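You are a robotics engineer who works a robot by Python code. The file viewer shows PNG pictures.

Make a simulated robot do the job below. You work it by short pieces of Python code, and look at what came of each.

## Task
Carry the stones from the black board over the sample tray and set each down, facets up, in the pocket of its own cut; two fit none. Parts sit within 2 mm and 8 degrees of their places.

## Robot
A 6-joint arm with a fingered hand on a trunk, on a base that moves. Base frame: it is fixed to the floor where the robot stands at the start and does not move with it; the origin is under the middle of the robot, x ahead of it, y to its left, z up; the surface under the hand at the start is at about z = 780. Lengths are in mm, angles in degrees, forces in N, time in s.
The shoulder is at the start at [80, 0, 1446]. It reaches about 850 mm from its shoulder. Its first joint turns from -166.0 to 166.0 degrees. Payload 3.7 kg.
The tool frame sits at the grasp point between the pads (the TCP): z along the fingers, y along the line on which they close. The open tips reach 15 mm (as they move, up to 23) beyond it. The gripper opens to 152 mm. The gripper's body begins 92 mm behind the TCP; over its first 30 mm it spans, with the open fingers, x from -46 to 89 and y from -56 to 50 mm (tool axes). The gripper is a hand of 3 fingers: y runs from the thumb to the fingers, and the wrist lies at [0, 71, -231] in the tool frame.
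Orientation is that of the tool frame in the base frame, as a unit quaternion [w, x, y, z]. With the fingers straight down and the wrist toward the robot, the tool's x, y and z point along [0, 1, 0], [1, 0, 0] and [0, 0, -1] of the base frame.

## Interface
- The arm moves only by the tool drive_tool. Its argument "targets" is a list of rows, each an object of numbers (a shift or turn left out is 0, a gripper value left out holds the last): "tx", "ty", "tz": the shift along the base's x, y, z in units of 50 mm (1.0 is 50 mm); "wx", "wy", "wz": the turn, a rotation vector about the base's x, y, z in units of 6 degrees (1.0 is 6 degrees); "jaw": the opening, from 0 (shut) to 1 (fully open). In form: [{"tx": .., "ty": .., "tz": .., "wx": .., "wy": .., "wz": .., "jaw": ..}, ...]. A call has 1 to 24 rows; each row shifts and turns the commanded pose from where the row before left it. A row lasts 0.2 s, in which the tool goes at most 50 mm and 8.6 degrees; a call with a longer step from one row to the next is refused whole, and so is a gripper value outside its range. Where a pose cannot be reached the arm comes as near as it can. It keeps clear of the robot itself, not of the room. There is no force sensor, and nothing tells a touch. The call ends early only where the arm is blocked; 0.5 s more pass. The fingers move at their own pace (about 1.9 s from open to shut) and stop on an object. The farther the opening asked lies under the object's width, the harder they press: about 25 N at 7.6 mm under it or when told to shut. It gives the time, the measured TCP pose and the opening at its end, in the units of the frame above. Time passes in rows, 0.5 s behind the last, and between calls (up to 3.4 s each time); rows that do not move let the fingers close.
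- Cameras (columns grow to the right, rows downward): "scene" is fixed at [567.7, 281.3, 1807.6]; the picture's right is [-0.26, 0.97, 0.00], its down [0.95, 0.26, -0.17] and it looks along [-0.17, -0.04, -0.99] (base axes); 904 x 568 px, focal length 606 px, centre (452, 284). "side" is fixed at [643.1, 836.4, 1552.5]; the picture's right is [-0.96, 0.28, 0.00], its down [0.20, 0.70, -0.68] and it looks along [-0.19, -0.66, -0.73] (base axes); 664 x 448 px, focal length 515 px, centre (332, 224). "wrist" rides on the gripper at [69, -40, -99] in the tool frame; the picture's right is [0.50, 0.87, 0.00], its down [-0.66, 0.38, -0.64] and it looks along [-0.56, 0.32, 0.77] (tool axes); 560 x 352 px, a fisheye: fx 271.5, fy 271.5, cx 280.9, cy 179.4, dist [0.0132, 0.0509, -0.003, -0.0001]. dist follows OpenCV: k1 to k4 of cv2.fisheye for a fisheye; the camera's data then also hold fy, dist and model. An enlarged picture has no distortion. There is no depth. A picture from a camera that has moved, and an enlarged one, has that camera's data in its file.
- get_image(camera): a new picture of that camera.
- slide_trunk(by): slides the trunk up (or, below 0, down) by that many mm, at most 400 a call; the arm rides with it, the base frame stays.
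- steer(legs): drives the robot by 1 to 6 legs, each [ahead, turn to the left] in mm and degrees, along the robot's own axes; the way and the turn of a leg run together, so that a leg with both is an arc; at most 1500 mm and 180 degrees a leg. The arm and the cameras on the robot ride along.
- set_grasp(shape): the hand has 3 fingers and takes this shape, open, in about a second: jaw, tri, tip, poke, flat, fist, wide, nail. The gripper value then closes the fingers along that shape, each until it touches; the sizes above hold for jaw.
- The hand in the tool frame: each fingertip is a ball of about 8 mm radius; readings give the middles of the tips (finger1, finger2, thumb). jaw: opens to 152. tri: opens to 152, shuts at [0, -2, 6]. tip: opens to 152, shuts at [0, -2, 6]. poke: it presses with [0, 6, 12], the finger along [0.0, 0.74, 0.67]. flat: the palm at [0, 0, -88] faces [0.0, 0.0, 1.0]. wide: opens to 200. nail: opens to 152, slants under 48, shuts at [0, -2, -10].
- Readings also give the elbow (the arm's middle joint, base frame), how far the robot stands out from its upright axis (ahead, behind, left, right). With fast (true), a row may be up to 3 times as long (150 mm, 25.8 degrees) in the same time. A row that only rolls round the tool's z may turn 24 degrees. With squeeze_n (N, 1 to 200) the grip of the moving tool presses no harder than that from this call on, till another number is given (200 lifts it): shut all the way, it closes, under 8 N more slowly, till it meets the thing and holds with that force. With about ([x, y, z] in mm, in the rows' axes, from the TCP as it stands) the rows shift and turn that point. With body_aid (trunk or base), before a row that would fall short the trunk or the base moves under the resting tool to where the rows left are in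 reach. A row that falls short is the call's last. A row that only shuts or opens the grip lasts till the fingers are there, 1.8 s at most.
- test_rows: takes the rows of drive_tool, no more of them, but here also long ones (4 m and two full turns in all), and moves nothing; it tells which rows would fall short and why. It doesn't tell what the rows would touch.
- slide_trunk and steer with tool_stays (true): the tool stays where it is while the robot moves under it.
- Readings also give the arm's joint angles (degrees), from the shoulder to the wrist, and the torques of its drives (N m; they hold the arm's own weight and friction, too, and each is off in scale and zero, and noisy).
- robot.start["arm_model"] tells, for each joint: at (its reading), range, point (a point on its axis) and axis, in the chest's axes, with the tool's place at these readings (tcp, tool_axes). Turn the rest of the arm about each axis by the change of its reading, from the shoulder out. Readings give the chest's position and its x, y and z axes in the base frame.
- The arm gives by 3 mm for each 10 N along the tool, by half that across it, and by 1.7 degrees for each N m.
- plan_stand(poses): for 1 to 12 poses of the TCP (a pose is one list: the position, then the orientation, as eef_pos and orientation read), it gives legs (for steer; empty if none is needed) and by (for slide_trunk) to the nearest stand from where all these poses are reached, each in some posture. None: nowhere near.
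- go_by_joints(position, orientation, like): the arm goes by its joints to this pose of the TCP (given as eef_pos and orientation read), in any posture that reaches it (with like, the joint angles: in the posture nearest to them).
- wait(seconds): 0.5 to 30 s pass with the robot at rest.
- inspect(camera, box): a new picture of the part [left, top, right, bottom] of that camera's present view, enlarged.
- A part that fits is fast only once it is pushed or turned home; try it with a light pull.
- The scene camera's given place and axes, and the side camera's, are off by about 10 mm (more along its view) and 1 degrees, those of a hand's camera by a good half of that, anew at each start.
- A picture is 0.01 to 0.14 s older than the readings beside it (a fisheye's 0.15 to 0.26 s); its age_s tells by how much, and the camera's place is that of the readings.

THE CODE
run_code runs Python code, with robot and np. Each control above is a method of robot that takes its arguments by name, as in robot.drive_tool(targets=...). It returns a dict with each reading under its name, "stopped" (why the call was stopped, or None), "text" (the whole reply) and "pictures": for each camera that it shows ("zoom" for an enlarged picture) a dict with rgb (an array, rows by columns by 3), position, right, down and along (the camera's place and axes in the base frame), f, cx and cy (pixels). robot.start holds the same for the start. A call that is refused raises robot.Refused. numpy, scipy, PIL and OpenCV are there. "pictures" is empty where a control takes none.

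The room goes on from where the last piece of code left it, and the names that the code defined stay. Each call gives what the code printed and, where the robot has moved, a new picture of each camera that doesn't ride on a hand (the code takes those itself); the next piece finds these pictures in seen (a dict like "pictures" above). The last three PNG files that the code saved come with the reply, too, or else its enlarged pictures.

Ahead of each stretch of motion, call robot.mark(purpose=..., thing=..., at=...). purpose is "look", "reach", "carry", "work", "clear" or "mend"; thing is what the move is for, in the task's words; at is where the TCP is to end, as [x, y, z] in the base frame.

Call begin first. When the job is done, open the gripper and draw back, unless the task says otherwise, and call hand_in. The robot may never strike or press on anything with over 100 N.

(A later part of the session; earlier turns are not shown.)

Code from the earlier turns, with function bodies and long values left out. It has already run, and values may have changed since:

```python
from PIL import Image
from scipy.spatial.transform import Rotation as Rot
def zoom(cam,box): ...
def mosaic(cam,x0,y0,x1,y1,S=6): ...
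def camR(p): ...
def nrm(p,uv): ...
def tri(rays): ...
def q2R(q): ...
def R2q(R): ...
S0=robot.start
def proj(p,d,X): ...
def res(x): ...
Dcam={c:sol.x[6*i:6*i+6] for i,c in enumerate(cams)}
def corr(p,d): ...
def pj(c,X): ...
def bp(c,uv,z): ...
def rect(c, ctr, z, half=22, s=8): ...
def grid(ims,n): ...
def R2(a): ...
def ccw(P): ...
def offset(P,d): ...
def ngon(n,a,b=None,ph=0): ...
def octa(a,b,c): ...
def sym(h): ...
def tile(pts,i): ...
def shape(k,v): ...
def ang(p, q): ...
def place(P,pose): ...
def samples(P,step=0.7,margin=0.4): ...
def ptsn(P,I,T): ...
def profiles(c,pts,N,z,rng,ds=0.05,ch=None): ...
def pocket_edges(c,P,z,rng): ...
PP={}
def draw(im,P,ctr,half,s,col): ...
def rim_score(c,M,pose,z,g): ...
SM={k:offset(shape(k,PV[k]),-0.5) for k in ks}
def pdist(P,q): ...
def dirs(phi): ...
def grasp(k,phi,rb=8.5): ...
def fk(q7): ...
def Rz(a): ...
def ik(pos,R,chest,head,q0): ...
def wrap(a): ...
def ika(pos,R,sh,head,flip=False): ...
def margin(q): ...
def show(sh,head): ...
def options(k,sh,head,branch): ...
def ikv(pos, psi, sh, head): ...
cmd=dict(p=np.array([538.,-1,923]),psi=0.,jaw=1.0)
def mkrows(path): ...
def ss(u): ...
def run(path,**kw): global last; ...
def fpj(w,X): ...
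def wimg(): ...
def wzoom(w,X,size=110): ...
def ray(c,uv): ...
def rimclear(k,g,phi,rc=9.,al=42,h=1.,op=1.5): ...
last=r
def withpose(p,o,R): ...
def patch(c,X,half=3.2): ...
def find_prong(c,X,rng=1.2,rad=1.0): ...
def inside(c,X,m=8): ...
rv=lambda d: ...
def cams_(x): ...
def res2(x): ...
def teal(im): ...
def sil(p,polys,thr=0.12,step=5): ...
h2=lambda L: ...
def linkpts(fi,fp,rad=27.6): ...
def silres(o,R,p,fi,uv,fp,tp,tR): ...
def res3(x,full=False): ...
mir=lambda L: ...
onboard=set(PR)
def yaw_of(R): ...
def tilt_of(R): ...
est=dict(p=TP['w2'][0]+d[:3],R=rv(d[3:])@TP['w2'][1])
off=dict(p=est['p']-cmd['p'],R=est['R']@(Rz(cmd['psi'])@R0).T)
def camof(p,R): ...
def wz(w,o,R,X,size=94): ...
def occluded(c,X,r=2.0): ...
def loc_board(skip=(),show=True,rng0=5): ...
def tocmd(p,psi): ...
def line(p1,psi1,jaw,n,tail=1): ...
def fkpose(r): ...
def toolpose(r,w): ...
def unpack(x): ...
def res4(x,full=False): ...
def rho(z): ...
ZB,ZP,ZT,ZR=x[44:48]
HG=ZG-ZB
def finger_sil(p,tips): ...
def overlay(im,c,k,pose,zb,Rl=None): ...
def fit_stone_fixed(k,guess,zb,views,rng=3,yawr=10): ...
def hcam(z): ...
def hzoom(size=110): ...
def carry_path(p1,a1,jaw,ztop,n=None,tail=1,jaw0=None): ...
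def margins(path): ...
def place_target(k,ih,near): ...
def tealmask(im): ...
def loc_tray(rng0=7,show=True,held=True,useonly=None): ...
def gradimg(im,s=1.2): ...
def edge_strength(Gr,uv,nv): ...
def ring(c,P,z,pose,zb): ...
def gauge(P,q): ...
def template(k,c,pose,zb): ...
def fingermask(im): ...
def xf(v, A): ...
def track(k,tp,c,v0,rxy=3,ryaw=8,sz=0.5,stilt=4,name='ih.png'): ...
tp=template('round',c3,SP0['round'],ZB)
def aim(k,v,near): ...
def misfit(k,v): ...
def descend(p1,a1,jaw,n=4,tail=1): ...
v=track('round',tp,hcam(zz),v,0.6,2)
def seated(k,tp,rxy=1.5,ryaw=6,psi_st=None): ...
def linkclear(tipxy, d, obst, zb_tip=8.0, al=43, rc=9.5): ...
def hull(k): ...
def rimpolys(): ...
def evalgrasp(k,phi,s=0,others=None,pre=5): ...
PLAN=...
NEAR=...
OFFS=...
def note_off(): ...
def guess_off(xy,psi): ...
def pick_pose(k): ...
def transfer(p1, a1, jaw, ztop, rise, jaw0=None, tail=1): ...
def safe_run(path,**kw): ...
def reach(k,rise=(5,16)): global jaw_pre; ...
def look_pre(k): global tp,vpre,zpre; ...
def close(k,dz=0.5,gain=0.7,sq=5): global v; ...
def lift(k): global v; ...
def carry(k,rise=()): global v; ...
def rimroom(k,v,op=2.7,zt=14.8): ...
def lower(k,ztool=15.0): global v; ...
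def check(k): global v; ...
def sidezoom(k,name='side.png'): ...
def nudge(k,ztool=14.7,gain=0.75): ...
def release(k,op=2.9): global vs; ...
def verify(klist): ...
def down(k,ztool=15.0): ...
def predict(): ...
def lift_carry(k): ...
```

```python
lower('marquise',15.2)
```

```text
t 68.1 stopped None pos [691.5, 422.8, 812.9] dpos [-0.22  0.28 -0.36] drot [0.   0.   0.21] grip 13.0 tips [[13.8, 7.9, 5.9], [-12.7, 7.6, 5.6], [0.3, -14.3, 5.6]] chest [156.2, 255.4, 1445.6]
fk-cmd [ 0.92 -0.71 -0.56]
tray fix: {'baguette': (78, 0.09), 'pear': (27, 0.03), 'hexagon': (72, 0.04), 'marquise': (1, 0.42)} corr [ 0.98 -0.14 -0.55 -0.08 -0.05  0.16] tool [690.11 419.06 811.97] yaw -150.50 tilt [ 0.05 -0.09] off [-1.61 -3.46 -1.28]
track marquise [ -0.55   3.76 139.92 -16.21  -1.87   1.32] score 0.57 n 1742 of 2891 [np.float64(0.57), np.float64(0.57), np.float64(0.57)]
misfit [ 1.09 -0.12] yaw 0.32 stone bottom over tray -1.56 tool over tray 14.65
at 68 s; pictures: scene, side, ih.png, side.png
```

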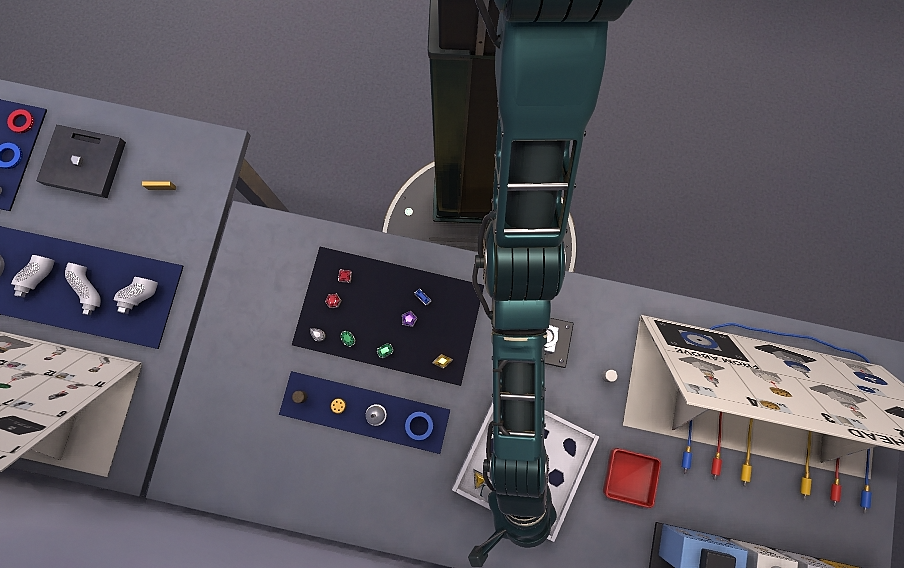

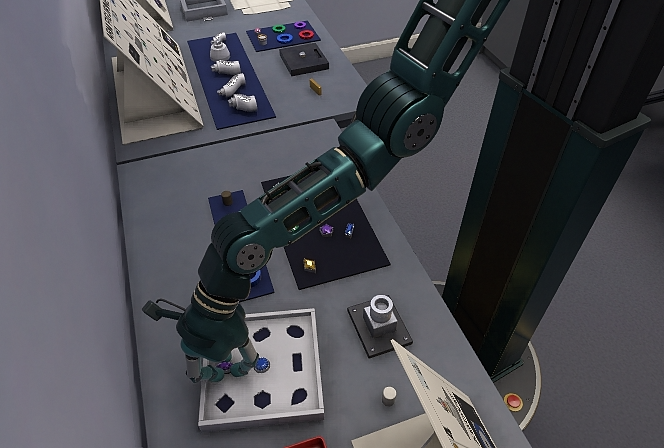

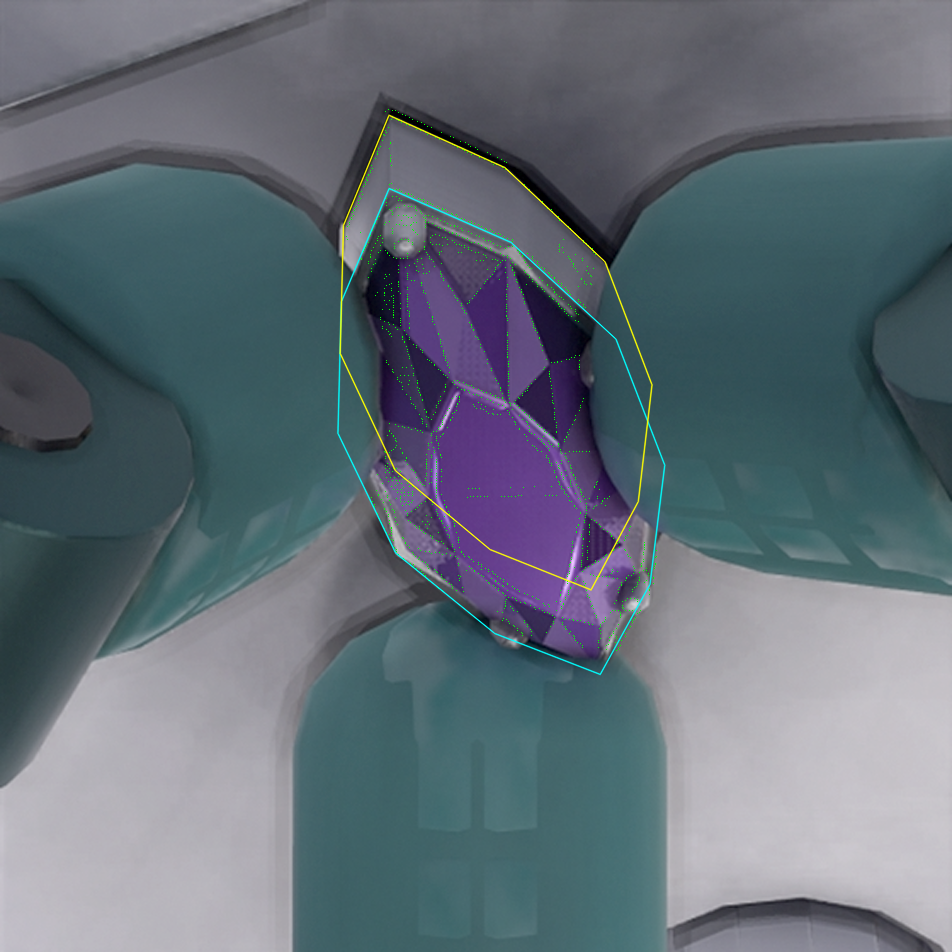

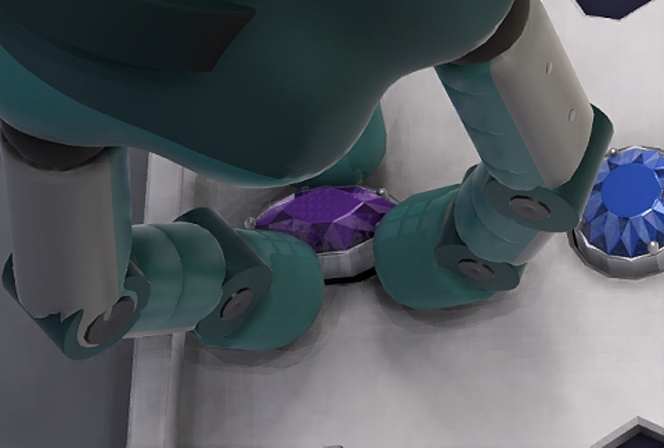

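```python
def settle_release(k,op=2.9,gain=0.75):
    d,da=misfit(k,v)
    if np.linalg.norm(d)>0.65:
        p1=cmd['p']+np.r_[-gain*d,0.5];robot.mark(purpose='carry',thing=k+' stone',at=[float(q) for q in p1]);run([(p1,cmd['psi'],0.0)]*3)
        d,da=check(k)
    if np.linalg.norm(d)<0.85 and abs(da)<2.5: release(k,op)
    else: print('NOT released')
settle_release('marquise')
```

```text
misfit [ 1.09 -0.12] yaw 0.32 stone bottom over tray -1.56 tool over tray 14.65
t 69.2 stopped None pos [690.4, 423.0, 813.6] dpos [-0.51  0.39 -0.16] drot [0.   0.   0.21] grip 13.0 tips [[13.8, 7.9, 5.9], [-12.8, 8.9, 5.8], [0.3, -14.3, 5.6]] chest [156.2, 255.4, 1445.6]
fk-cmd [-0.18  0.18 -0.61]
tray fix: {'baguette': (78, 0.08), 'pear': (28, 0.04), 'hexagon': (71, 0.04), 'marquise': (10, 0.04)} corr [-0.41  0.46  0.64 -0.08 -0.17 -0.  ] tool [688.88 419.61 813.11] yaw -150.62 tilt [ 0.04 -0.2 ] off [-2.02 -3.   -0.65]
track marquise [ -0.54   3.71 139.97 -16.27  -1.89   1.24] score 0.56 n 1722 of 2891 [np.float64(0.56), np.float64(0.56), np.float64(0.56)]
misfit [-0.17  0.46] yaw 0.24 stone bottom over tray -0.47 tool over tray 15.79
t 70.6 stopped None pos [690.9, 422.9, 816.2] dpos [-0.01  0.29  0.94] drot [ 0.1  -0.06  0.21] grip 19.3 tips [[15.5, 8.5, 5.7], [-15.9, 8.0, 7.7], [0.5, -18.7, 6.7]] chest [156.1, 255.4, 1445.6]
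radii [17.68 17.8  18.71] asked 18.2
tray fix: {'oval': (12, 0.05), 'baguette': (78, 0.08), 'pear': (28, 0.04), 'hexagon': (72, 0.04)} corr [ 0.55  0.25 -0.44 -0.09 -0.05  0.12] tool [689.43 419.86 814.17] yaw -150.51 tilt [ 0.07 -0.15] off [-1.48 -2.75 -1.09]
track marquise [691.61 417.25 -11.66 791.24  -0.33   0.15] score 0.57 n 2391 of 2891 [np.float64(0.57), np.float64(0.57), np.float64(0.57)]
seat marquise dxy [0.21 0.82] dyaw -0.8 bottom -6.08 tilt [-0.33  0.15]
at 71 s; pictures: scene, side, ih.png, side.png
```

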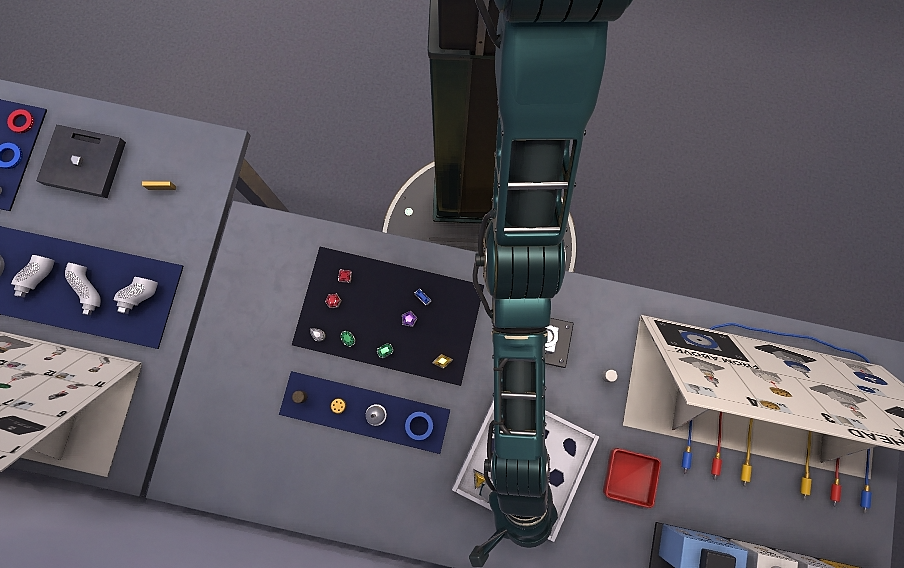

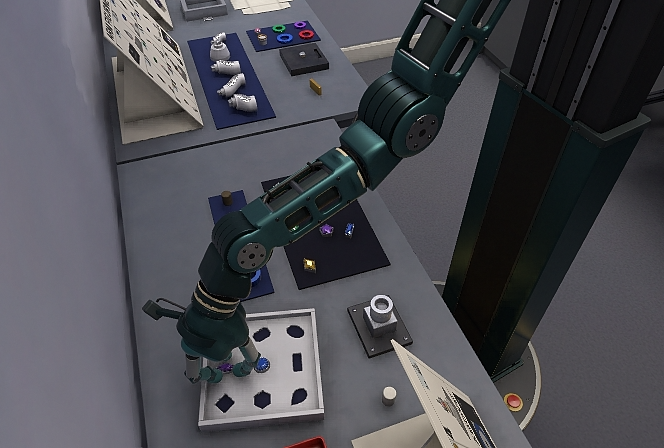

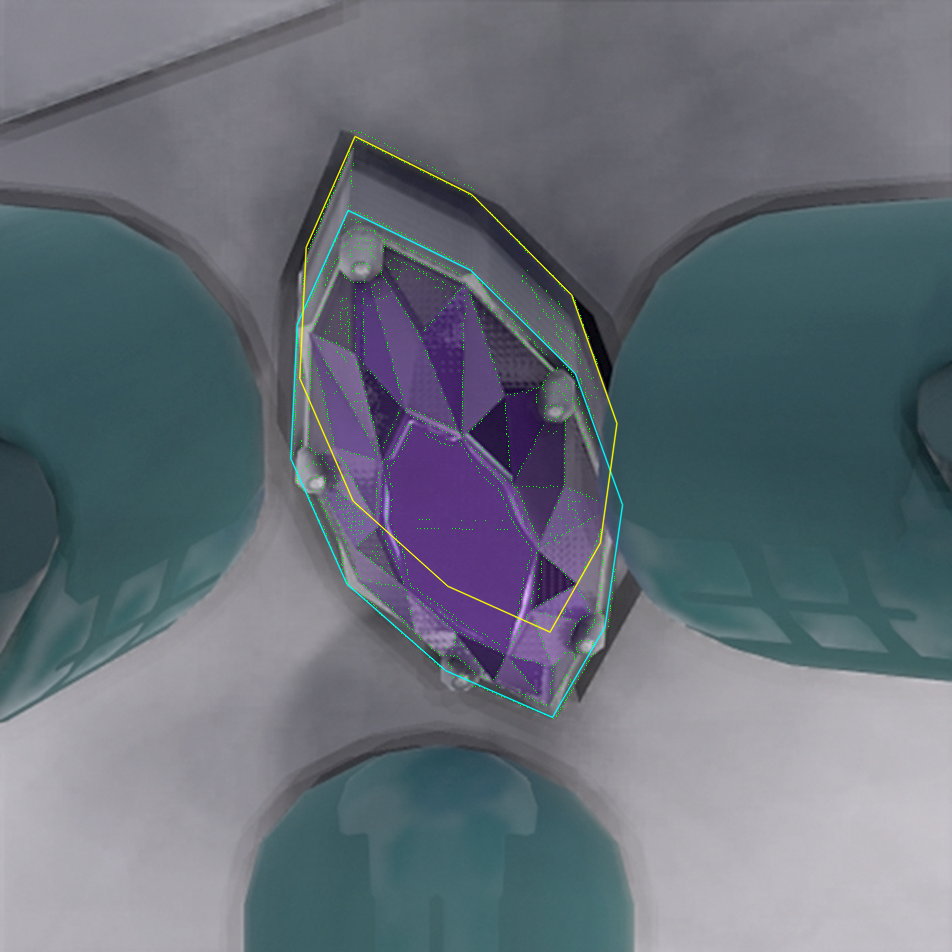

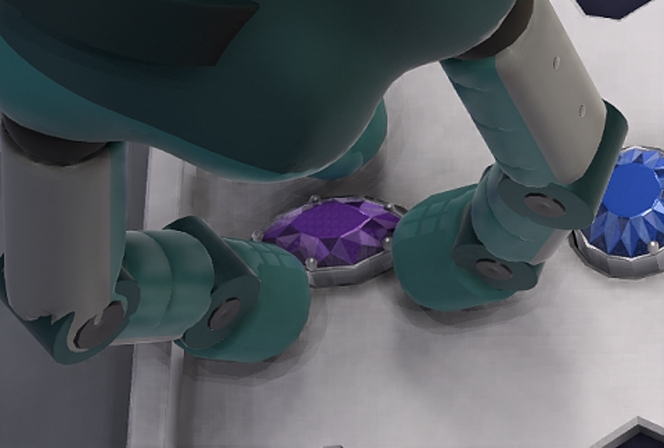

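```python
PLAN['hexagon']=(76,1)
reach('hexagon');verify(['marquise']);down('hexagon',15.2)
```

```text
hexagon [463.19  44.54] -173.51871188193675 open 31.45012161396643
margins [12, 11, 11, 11, 12, 14, 16, 20, 26, 32, 38, 44, 47, 46, 45, 45, 45, 45]
t 74.5 stopped None pos [460.1, 45.0, 825.9] dpos [-1.97 -0.26  1.44] drot [ 0.17 -0.15  0.32] grip 31.6 tips [[21.1, 10.7, 5.7], [-19.6, 12.1, 6.0], [0.2, -24.3, 6.7]] chest [156.2, 255.2, 1445.6]
board fix: ['pent', 'rhomb', 'pear', 'oval', 'emerald', 'hexagon', 'baguette', 'square'] n 32 med err 0.08 p90 0.24 corr [-1.29  0.27 -0.16 -0.02  0.21  0.16] tool [461.9   44.81 824.72] yaw -173.09 tilt [0.24 0.07] off [-0.17 -0.45  0.26]
t 75.6 stopped None pos [463.3, 46.4, 801.2] dpos [0.03 1.52 0.24] drot [ 0.25 -0.07  0.26] grip 31.6 tips [[21.1, 10.7, 5.7], [-19.6, 12.1, 6.0], [0.2, -24.3, 6.7]] chest [156.2, 255.2, 1445.6]
fk-cmd [ 1.54 -0.03  0.06]
board fix: ['pent', 'rhomb', 'pear', 'oval', 'emerald', 'hexagon', 'baguette', 'square'] n 31 med err 0.08 p90 0.23 corr [-0.02  0.98  2.65  0.04  0.3   0.14] tool [463.17  45.52 803.73] yaw -173.61 tilt [0.27 0.22] off [-0.1   0.64  2.77]
stone seen [ 0.03 -0.17  0.09] 6 0.19 | hand error [-0.02  0.98] yaw -0.1 tool over board 17.85
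at 76 s; pictures: scene, side, ver.png, pre.png
```

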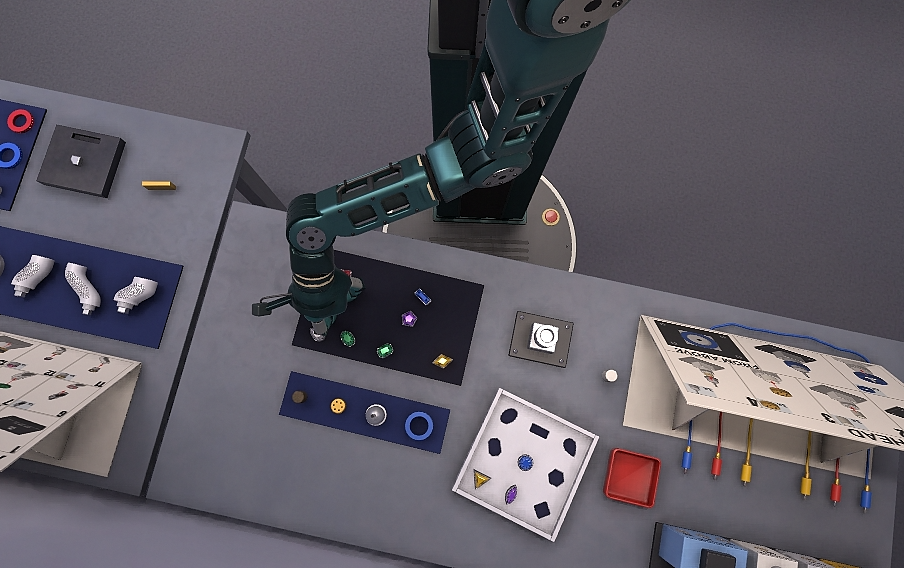

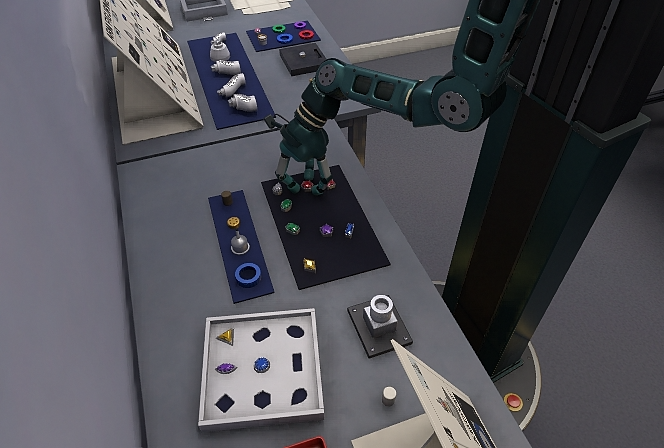

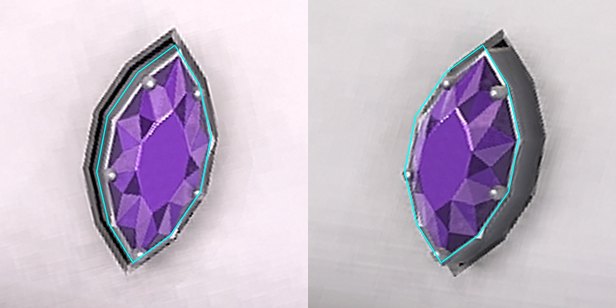

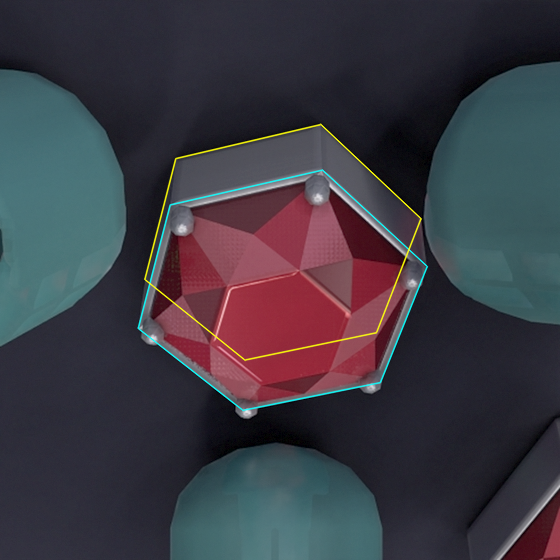

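```python
close('hexagon',dz=-0.6)
print('phi now',(180-v[2])%60)
```

```text
t 77.1 stopped None pos [462.7, 45.6, 800.8] dpos [-0.59  1.4   0.14] drot [ 0.25 -0.07  0.26] grip 21.3 tips [[16.1, 10.0, 6.2], [-16.6, 8.7, 6.3], [0.2, -18.2, 6.4]] chest [156.0, 255.5, 1445.6]
radii [18.95 18.74 18.2 ] expected 18.5 fk-cmd [0.51 0.7  0.01]
board fix: ['pent', 'rhomb', 'pear', 'oval', 'emerald', 'baguette', 'square'] n 24 med err 0.07 p90 0.22 corr [ 0.55  0.12 -2.93 -0.04  0.23  0.13] tool [463.73  44.95 800.5 ] yaw -173.61 tilt [0.22 0.14] off [ 0.44  0.76 -0.16]
tool over board 14.62
track hexagon [  0.58   0.55 160.74 -14.65   0.45   0.26] score 0.67 n 1831 of 3008 [np.float64(0.67), np.float64(0.67), np.float64(0.67)]
phi now 19.264734915370127
at 77 s; pictures: scene, side, ih.png
```

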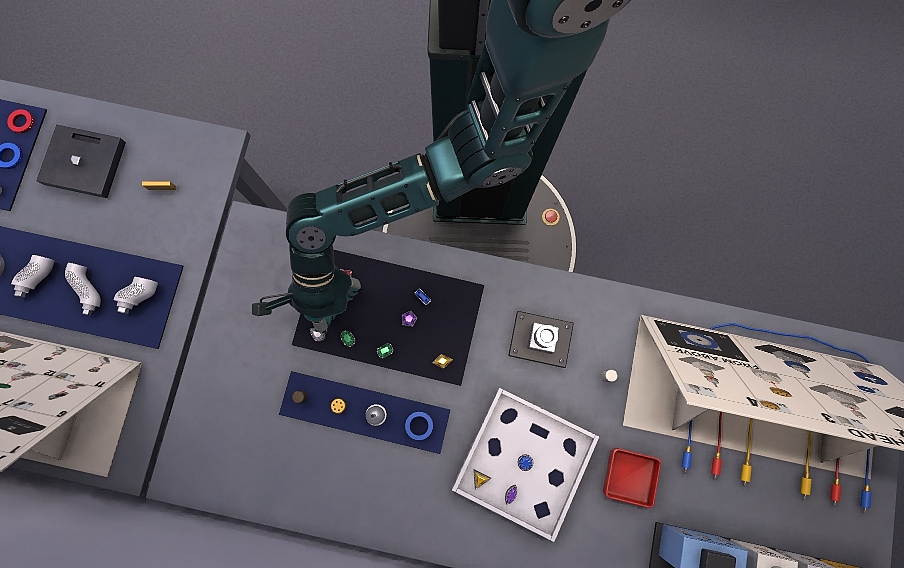

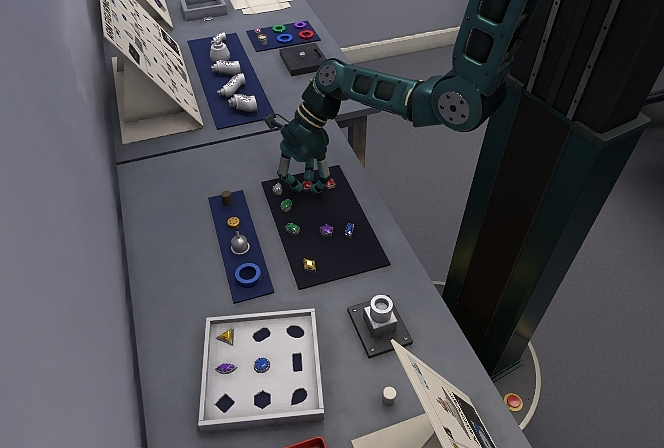

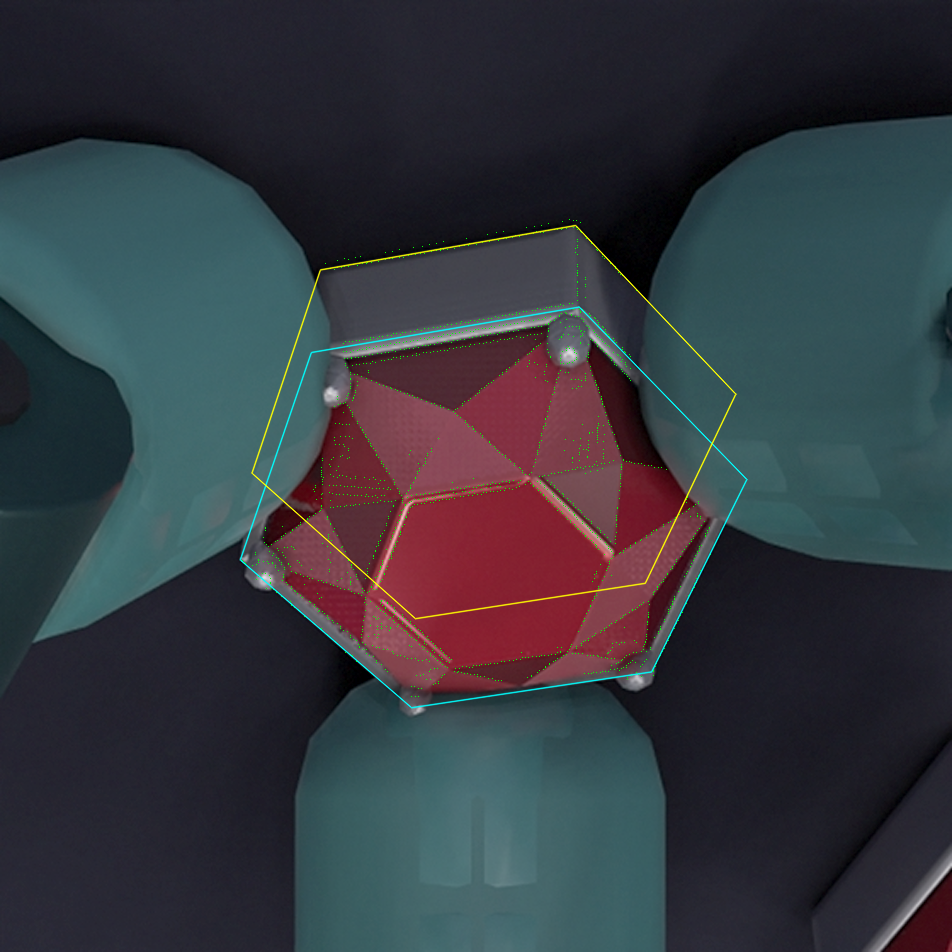

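```python
def carry(k,rise=()):
    global v
    onboard.discard(k);xy,psi=aim(k,v,NEAR[k][1]);guess_off(xy,psi);p1,a1=tocmd(np.r_[xy,ZT+34],psi);print(k,xy,psi)
    robot.mark(purpose='carry',thing=k+' stone',at=[float(q) for q in p1]);safe_run(transfer(p1,a1,0.0,846,rise,tail=4))
    print('radii',np.linalg.norm(np.array(last['fingertips'])[:,:2],axis=1),'fk-cmd',fkpose(last)[0]-cmd['p'])
    loc_tray(5);v=track(k,tp,hcam(hzoom(100)),v,1.2,4);misfit(k,v);rimroom(k,v)
def lower(k,ztool=15.2):
    off['p']=off['p']-0.4*(fkpose(last)[0]-cmd['p'])
    xy,psi=aim(k,v,cmd['psi']);p1,a1=tocmd(np.r_[xy,ZT+ztool],psi)
    robot.mark(purpose='carry',thing=k+' stone',at=[float(q) for q in p1]);run(descend(p1,a1,0.0,n=5,tail=4))
    return check(k)
lift_carry('hexagon')
```

```text
t 78.3 stopped None pos [463.8, 45.5, 822.2] dpos [ 0.51  1.3  -0.46] drot [ 0.09 -0.08  0.26] grip 21.3 tips [[16.1, 10.0, 6.2], [-16.6, 8.7, 6.3], [0.2, -18.2, 6.4]] chest [156.1, 255.2, 1445.6]
radii [18.95 18.74 18.2 ]
track hexagon [  0.51   0.61 160.69 -14.57   0.57   0.16] score 0.67 n 1881 of 3008 [np.float64(0.67), np.float64(0.67), np.float64(0.67)]
hexagon [647.52 482.23] -141.59218821072864
margins [43, 42, 44, 46, 47, 41, 34, 28, 22, 17, 14, 12, 11, 11, 11, 11, 11, 11, 11, 11]
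t 82.4 stopped None pos [646.1, 485.4, 833.0] dpos [-2.34  0.07  1.04] drot [ 0.11 -0.31 -0.05] grip 21.4 tips [[15.8, 9.7, 5.8], [-16.6, 8.7, 6.3], [0.2, -18.2, 6.4]] chest [156.2, 255.5, 1445.6]
radii [18.54 18.74 18.2 ] fk-cmd [-0.13  1.13  1.5 ]
tray fix: {'oval': (30, 0.03), 'baguette': (31, 0.08), 'pear': (22, 0.04), 'emerald': (72, 0.08), 'hexagon': (33, 0.08), 'square': (63, 0.07)} corr [-1.73  0.25  0.8   0.01  0.04  0.04] tool [645.79 482.48 832.12] yaw -141.81 tilt [ 0.24 -0.29] off [-2.65 -2.85  0.16]
track hexagon [  0.47   0.71 160.12 -14.79   0.26  -0.26] score 0.58 n 1863 of 3008 [np.float64(0.58), np.float64(0.58), np.float64(0.58)]
misfit [-1.63  0.25] yaw -0.79 stone bottom over tray 20.00 tool over tray 34.80
rim room (held, open) [[36.2, 38.8], [12.6, 12.2], [-0.2, -1.8]]
at 82 s; pictures: scene, side, tr.png, ih.png
```

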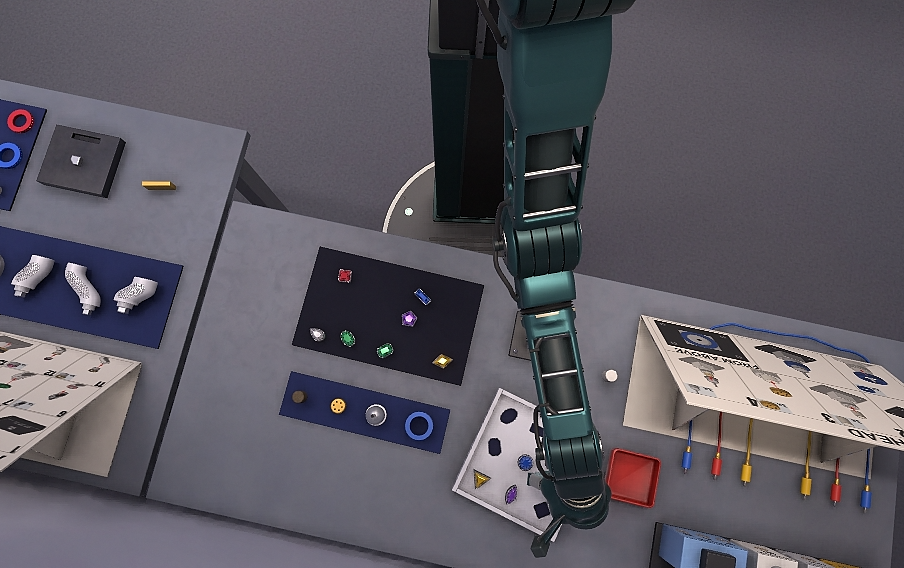

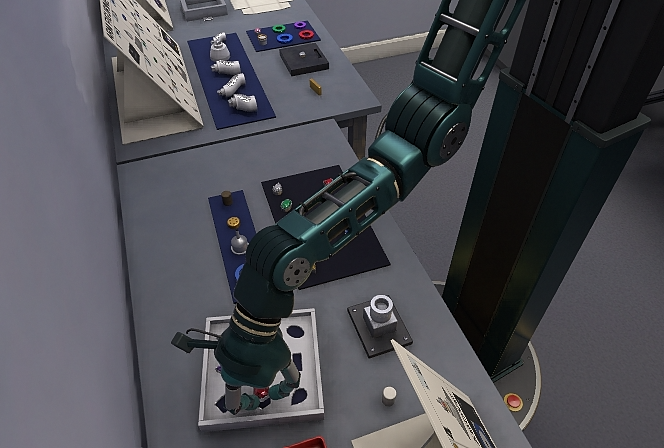

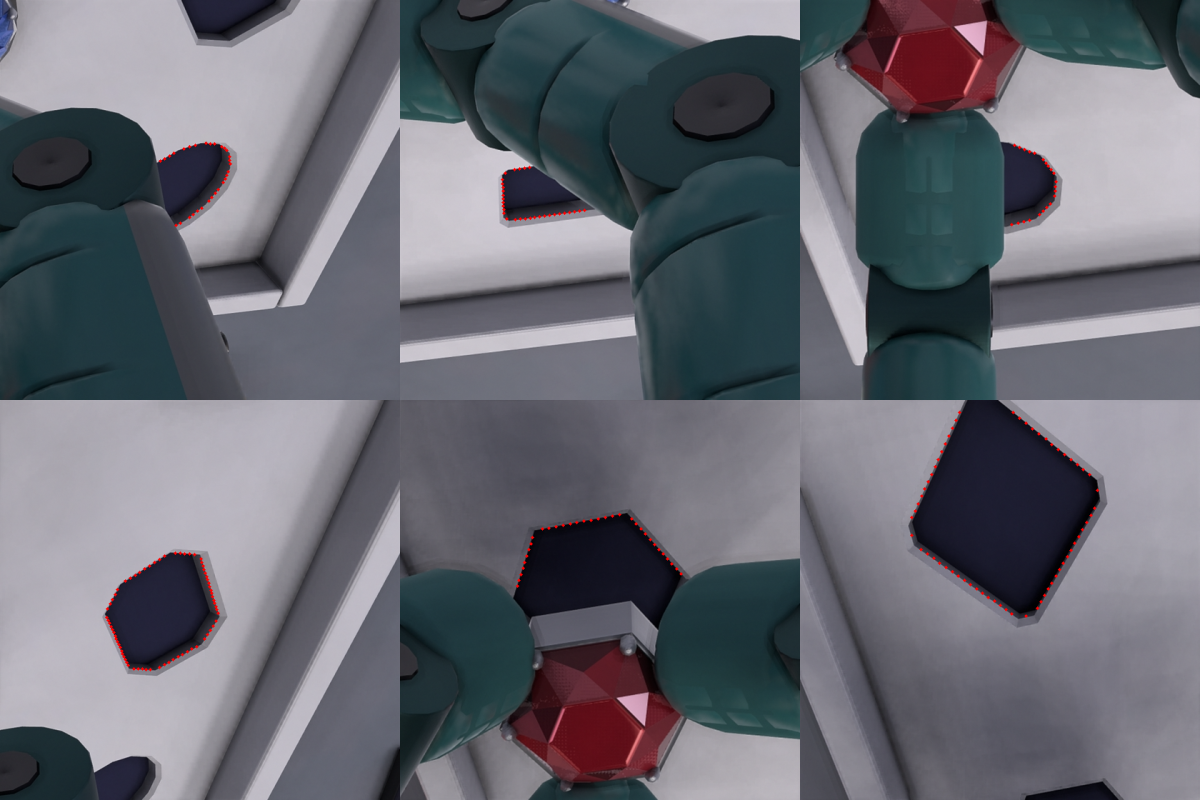

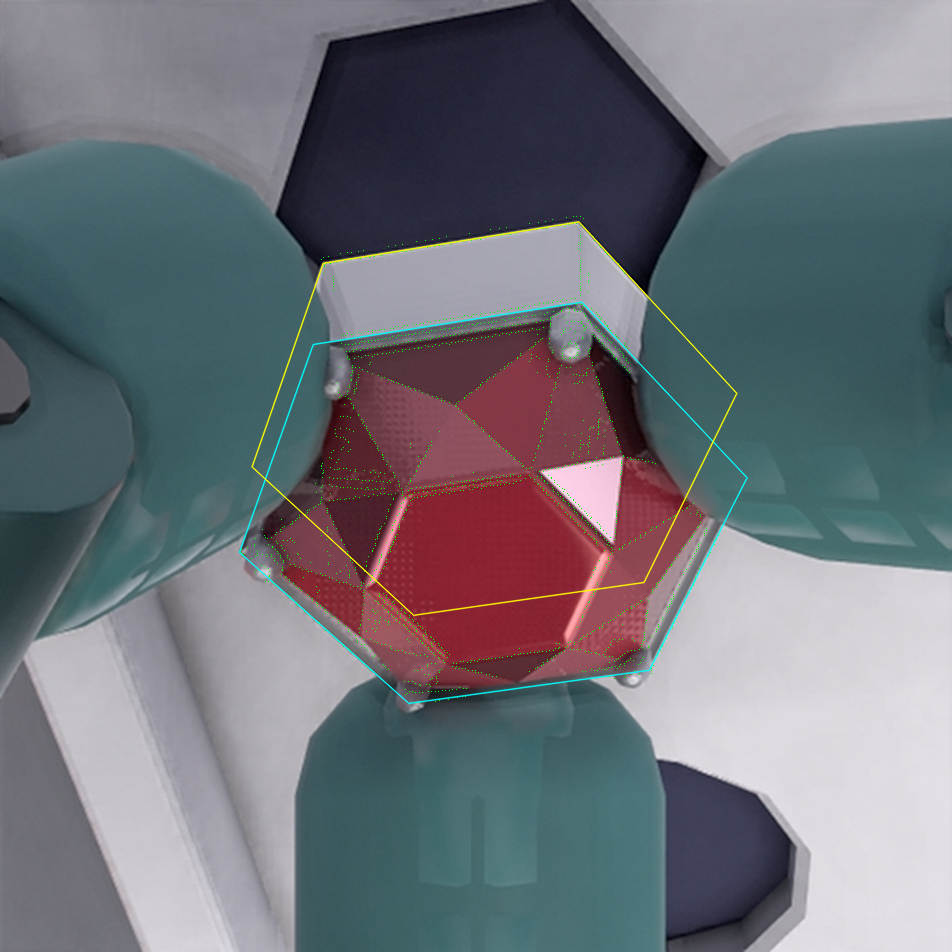

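```python
lower('hexagon',16.2)
```

```text
t 84.3 stopped None pos [650.1, 487.3, 813.2] dpos [ 0.03  1.72 -0.76] drot [ 0.   -0.26  0.04] grip 21.0 tips [[17.3, 9.4, 6.3], [-16.6, 8.7, 6.3], [0.2, -18.2, 6.4]] chest [156.2, 255.4, 1445.6]
fk-cmd [-0.    0.55 -0.36]
tray fix: {'oval': (33, 0.04), 'baguette': (46, 0.08), 'pear': (24, 0.04), 'emerald': (72, 0.12), 'square': (68, 0.08)} corr [ 1.19  0.41 -0.48  0.06 -0.03  0.1 ] tool [648.66 482.69 813.05] yaw -140.81 tilt [ 0.19 -0.26] off [-1.41 -2.89 -0.92]
track hexagon [  0.64   0.63 160.16 -15.25  -0.27  -0.06] score 0.57 n 1960 of 3008 [np.float64(0.57), np.float64(0.57), np.float64(0.57)]
misfit [1.05 0.47] yaw 0.25 stone bottom over tray 0.47 tool over tray 15.72
at 84 s; pictures: scene, side, ih.png, side.png
```

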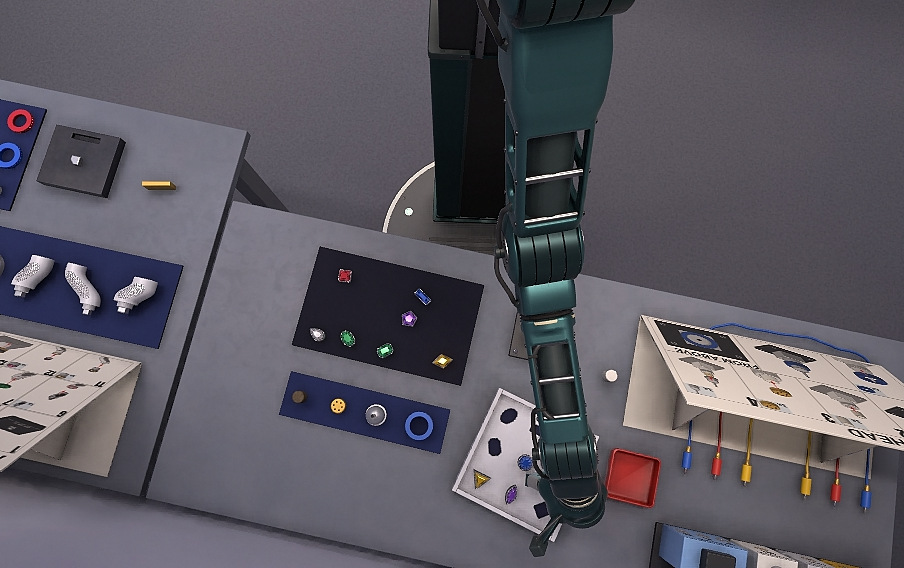

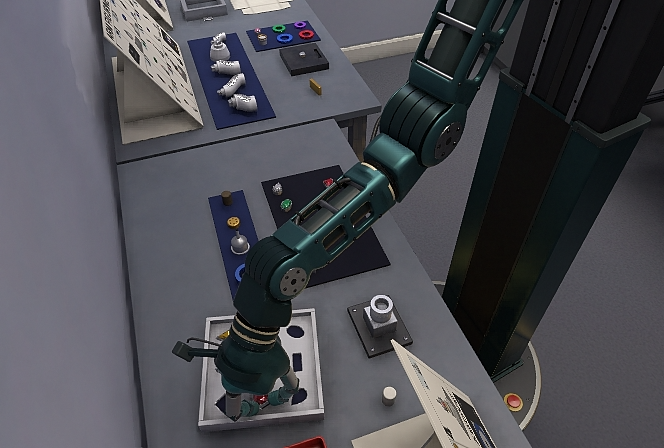

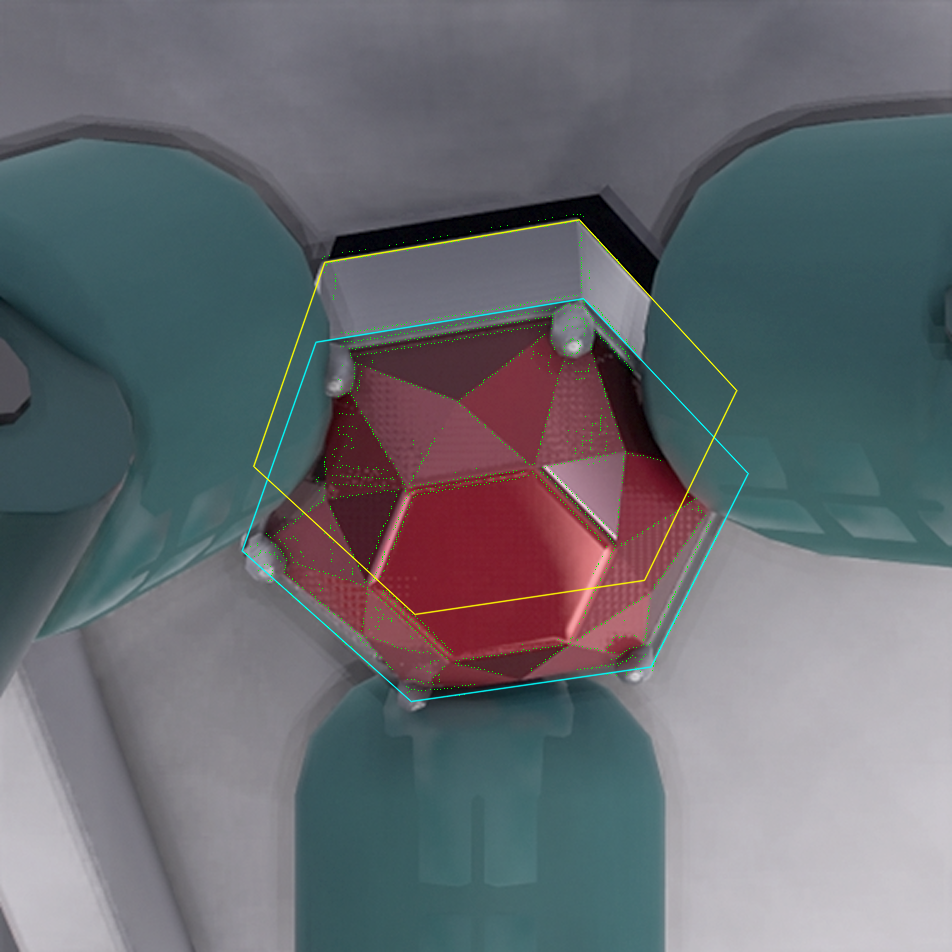

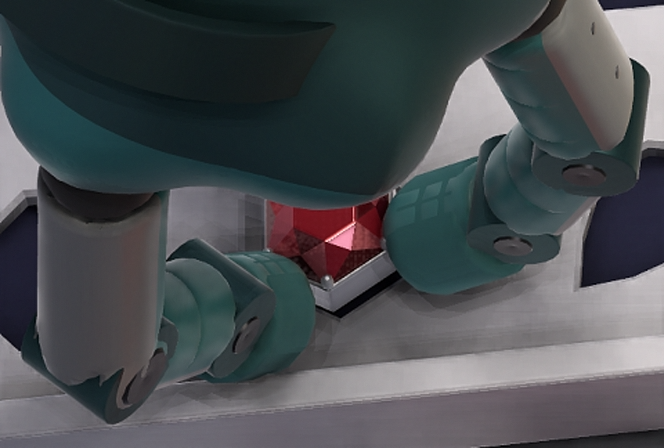

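```python
def lower(k,ztool=15.4):
    off['p']=off['p']-0.4*(fkpose(last)[0]-cmd['p'])+[1.05,0.15,-0.3]
    xy,psi=aim(k,v,cmd['psi']);p1,a1=tocmd(np.r_[xy,ZT+ztool],psi)
    robot.mark(purpose='carry',thing=k+' stone',at=[float(q) for q in p1]);run(descend(p1,a1,0.0,n=5,tail=4))
    return check(k)
def settle_release(k,op=2.9,gain=0.7):
    d,da=misfit(k,v)
    if np.linalg.norm(d)>0.75 or abs(da)>2:
        p1=cmd['p']+np.r_[-gain*d,0.4 if est['p'][2]-ZT<15 else -0.2];a1=cmd['psi']-(da if abs(da)>1 else 0)
        robot.mark(purpose='carry',thing=k+' stone',at=[float(q) for q in p1]);run([(p1,a1,0.0)]*4)
        d,da=check(k)
    if np.linalg.norm(d)<0.85 and abs(da)<2.5: release(k,op)
    else: print('NOT released')
settle_release('hexagon',op=2.5)
```

```text
misfit [1.05 0.47] yaw 0.25 stone bottom over tray 0.47 tool over tray 15.72
t 85.6 stopped None pos [648.6, 486.2, 813.8] dpos [-0.73  0.95  0.04] drot [ 0.   -0.26  0.04] grip 21.5 tips [[16.0, 9.0, 6.3], [-16.6, 8.7, 6.3], [0.2, -18.2, 6.4]] chest [156.2, 255.4, 1445.6]
fk-cmd [-0.07  0.33 -0.28]
tray fix: {'oval': (33, 0.04), 'baguette': (46, 0.08), 'pear': (24, 0.04), 'emerald': (72, 0.08), 'square': (68, 0.08)} corr [-0.13  0.14  0.23  0.13 -0.05  0.11] tool [647.8  482.51 813.08] yaw -140.81 tilt [ 0.24 -0.28] off [-1.54 -2.75 -0.68]
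track hexagon [  0.65   0.64 160.09 -15.21  -0.06  -0.19] score 0.57 n 1942 of 3008 [np.float64(0.57), np.float64(0.57), np.float64(0.57)]
misfit [0.19 0.25] yaw 0.18 stone bottom over tray 0.54 tool over tray 15.76
t 86.7 stopped None pos [649.1, 487.6, 814.9] dpos [-0.23  2.35 -0.36] drot [ 0.   -0.26  0.04] grip 25.9 tips [[18.4, 11.6, 5.9], [-16.9, 9.7, 5.5], [-0.8, -21.0, 6.0]] chest [156.1, 255.4, 1445.6]
radii [21.75 19.49 21.02] asked 20.9
tray fix: {'oval': (28, 0.04), 'baguette': (53, 0.08), 'pear': (24, 0.04), 'emerald': (72, 0.08), 'square': (68, 0.08)} corr [ 0.17  0.09  0.32  0.06 -0.03  0.1 ] tool [647.96 482.6  814.9 ] yaw -140.83 tilt [ 0.22 -0.29] off [-1.37 -2.66 -0.36]
track hexagon [647.1  481.83  19.87 790.88  -0.29   0.41] score 0.55 n 2262 of 3008 [np.float64(0.55), np.float64(0.54), np.float64(0.54)]
seat hexagon dxy [-0.44  0.44] dyaw 0.8 bottom -6.45 tilt [-0.29  0.41]
at 87 s; pictures: scene, side, ih.png, side.png
```

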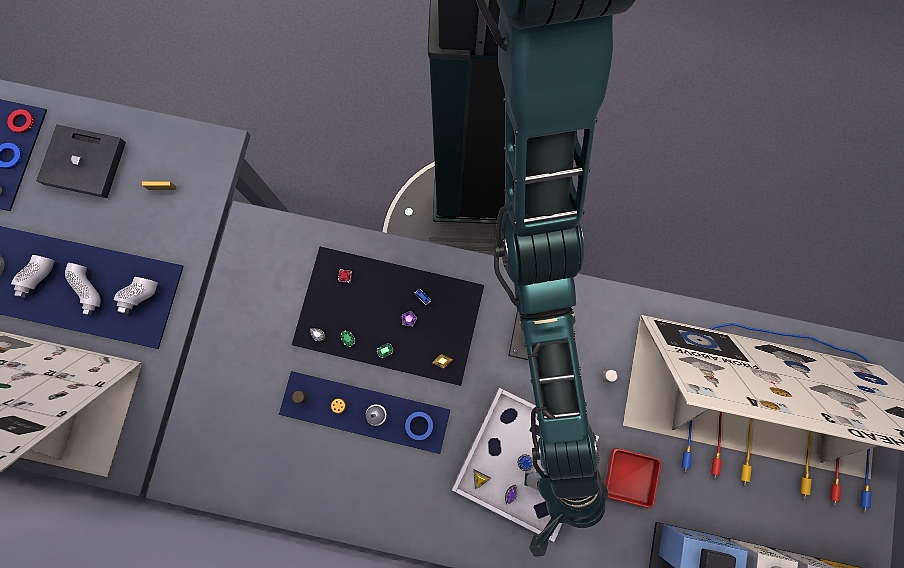

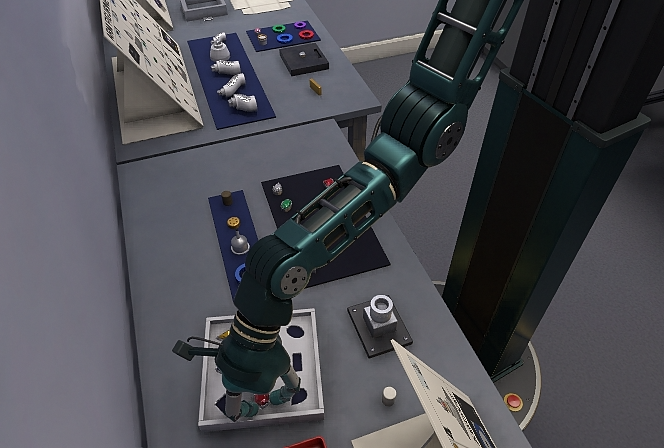

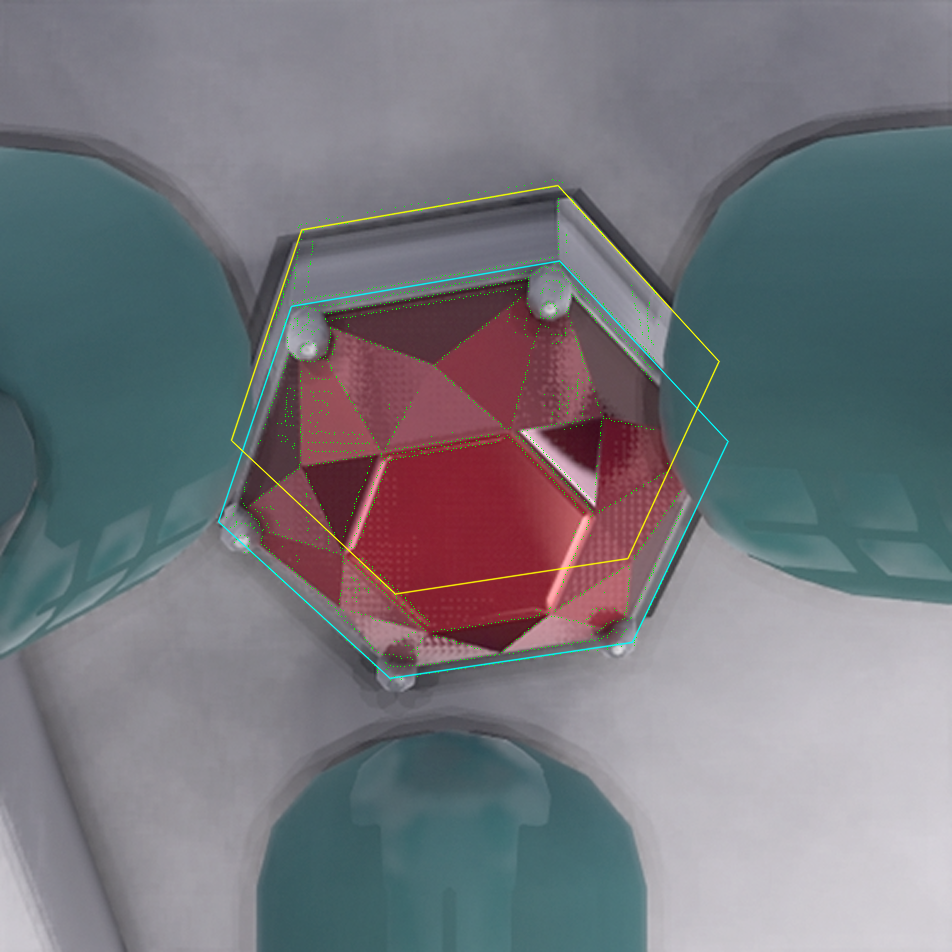

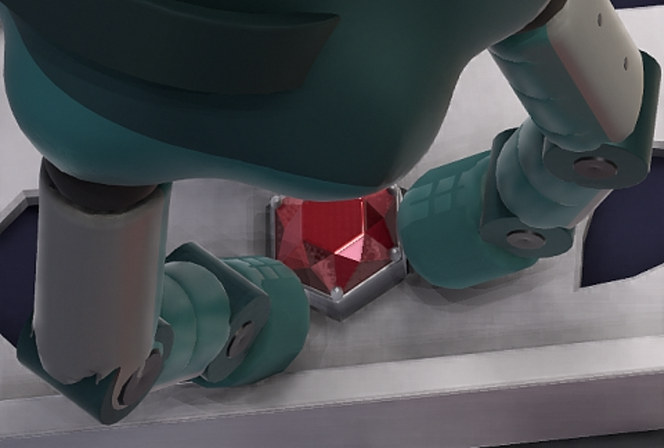

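```python
def reach(k,rise=(5,16)):
    global jaw_pre
    xy,psi,r=pick_pose(k);jaw_pre=2*(r+5.2-8)/152;guess_off(xy,psi);p1,a1=tocmd(np.r_[xy,ZB+15+24],psi);print(k,xy,psi,'open',jaw_pre*152)
    path=transfer(p1,a1,jaw_pre,843,rise,tail=3);robot.mark(purpose='reach',thing=k+' stone',at=[float(q) for q in p1]);safe_run(path)
    loc_board(show=False,rng0=4)
def down(k,ztool=15.1):
    off['p']=off['p']-0.5*(fkpose(last)[0]-cmd['p'])
    xy,psi,r=pick_pose(k);p1,a1=tocmd(np.r_[xy,ZB+ztool],psi)
    robot.mark(purpose='reach',thing=k+' stone',at=[float(q) for q in p1]);run(descend(p1,a1,jaw_pre,n=5,tail=3));print('fk',fkpose(last)[0],'fk-cmd',fkpose(last)[0]-cmd['p'])
    look_pre(k)
OFFS[:]=[o for o in OFFS if o[1][2]<2.0]+[(np.array([463,45,-173.]),np.array([0.4,0.6,0.0]),0.2),(np.array([402,253,-118.]),np.array([0.6,-1.5,0.9]),0.2)]
reach('square');verify(['hexagon']);down('square')
```

```text
square [414.44  51.06] -170.84167921562187 open 31.83363162947687
margins [13, 12, 12, 12, 12, 13, 14, 17, 21, 27, 35, 42, 43, 43, 41, 39, 38, 37, 37, 37, 37, 37]
t 91.2 stopped None pos [413.4, 51.3, 824.9] dpos [-0.5   0.61  0.06] drot [ 0.17 -0.15  0.36] grip 33.0 tips [[20.9, 12.6, 5.5], [-21.3, 11.9, 5.9], [0.7, -23.6, 5.6]] chest [156.1, 255.3, 1445.6]
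board fix: ['pent', 'rhomb', 'oval', 'emerald', 'baguette', 'square'] n 20 med err 0.09 p90 0.17 corr [-0.29  0.66 -0.71  0.01  0.02  0.21] tool [414.15  51.72 824.17] yaw -170.37 tilt [ 0.23 -0.15] off [ 0.25  1.03 -0.67]
t 92.9 stopped None pos [414.6, 50.4, 801.7] dpos [0.31 0.03 0.28] drot [ 0.17 -0.15  0.26] grip 33.0 tips [[20.9, 12.6, 5.5], [-21.3, 11.9, 5.9], [0.7, -23.6, 5.6]] chest [156.1, 255.2, 1445.6]
fk [415.56  50.29 802.  ] fk-cmd [ 1.28 -0.07  0.58]
board fix: ['pent', 'rhomb', 'oval', 'emerald', 'baguette', 'square'] n 19 med err 0.08 p90 0.20 corr [ 1.06 -0.44  0.92 -0.05  0.08  0.19] tool [415.5   50.62 801.9 ] yaw -170.90 tilt [ 0.17 -0.11] off [1.22 0.26 0.48]
stone seen [-0.05  0.    0.11] 4 0.35 | hand error [ 1.06 -0.44] yaw -0.1 tool over board 16.02
at 93 s; pictures: scene, side, ver.png, pre.png
```

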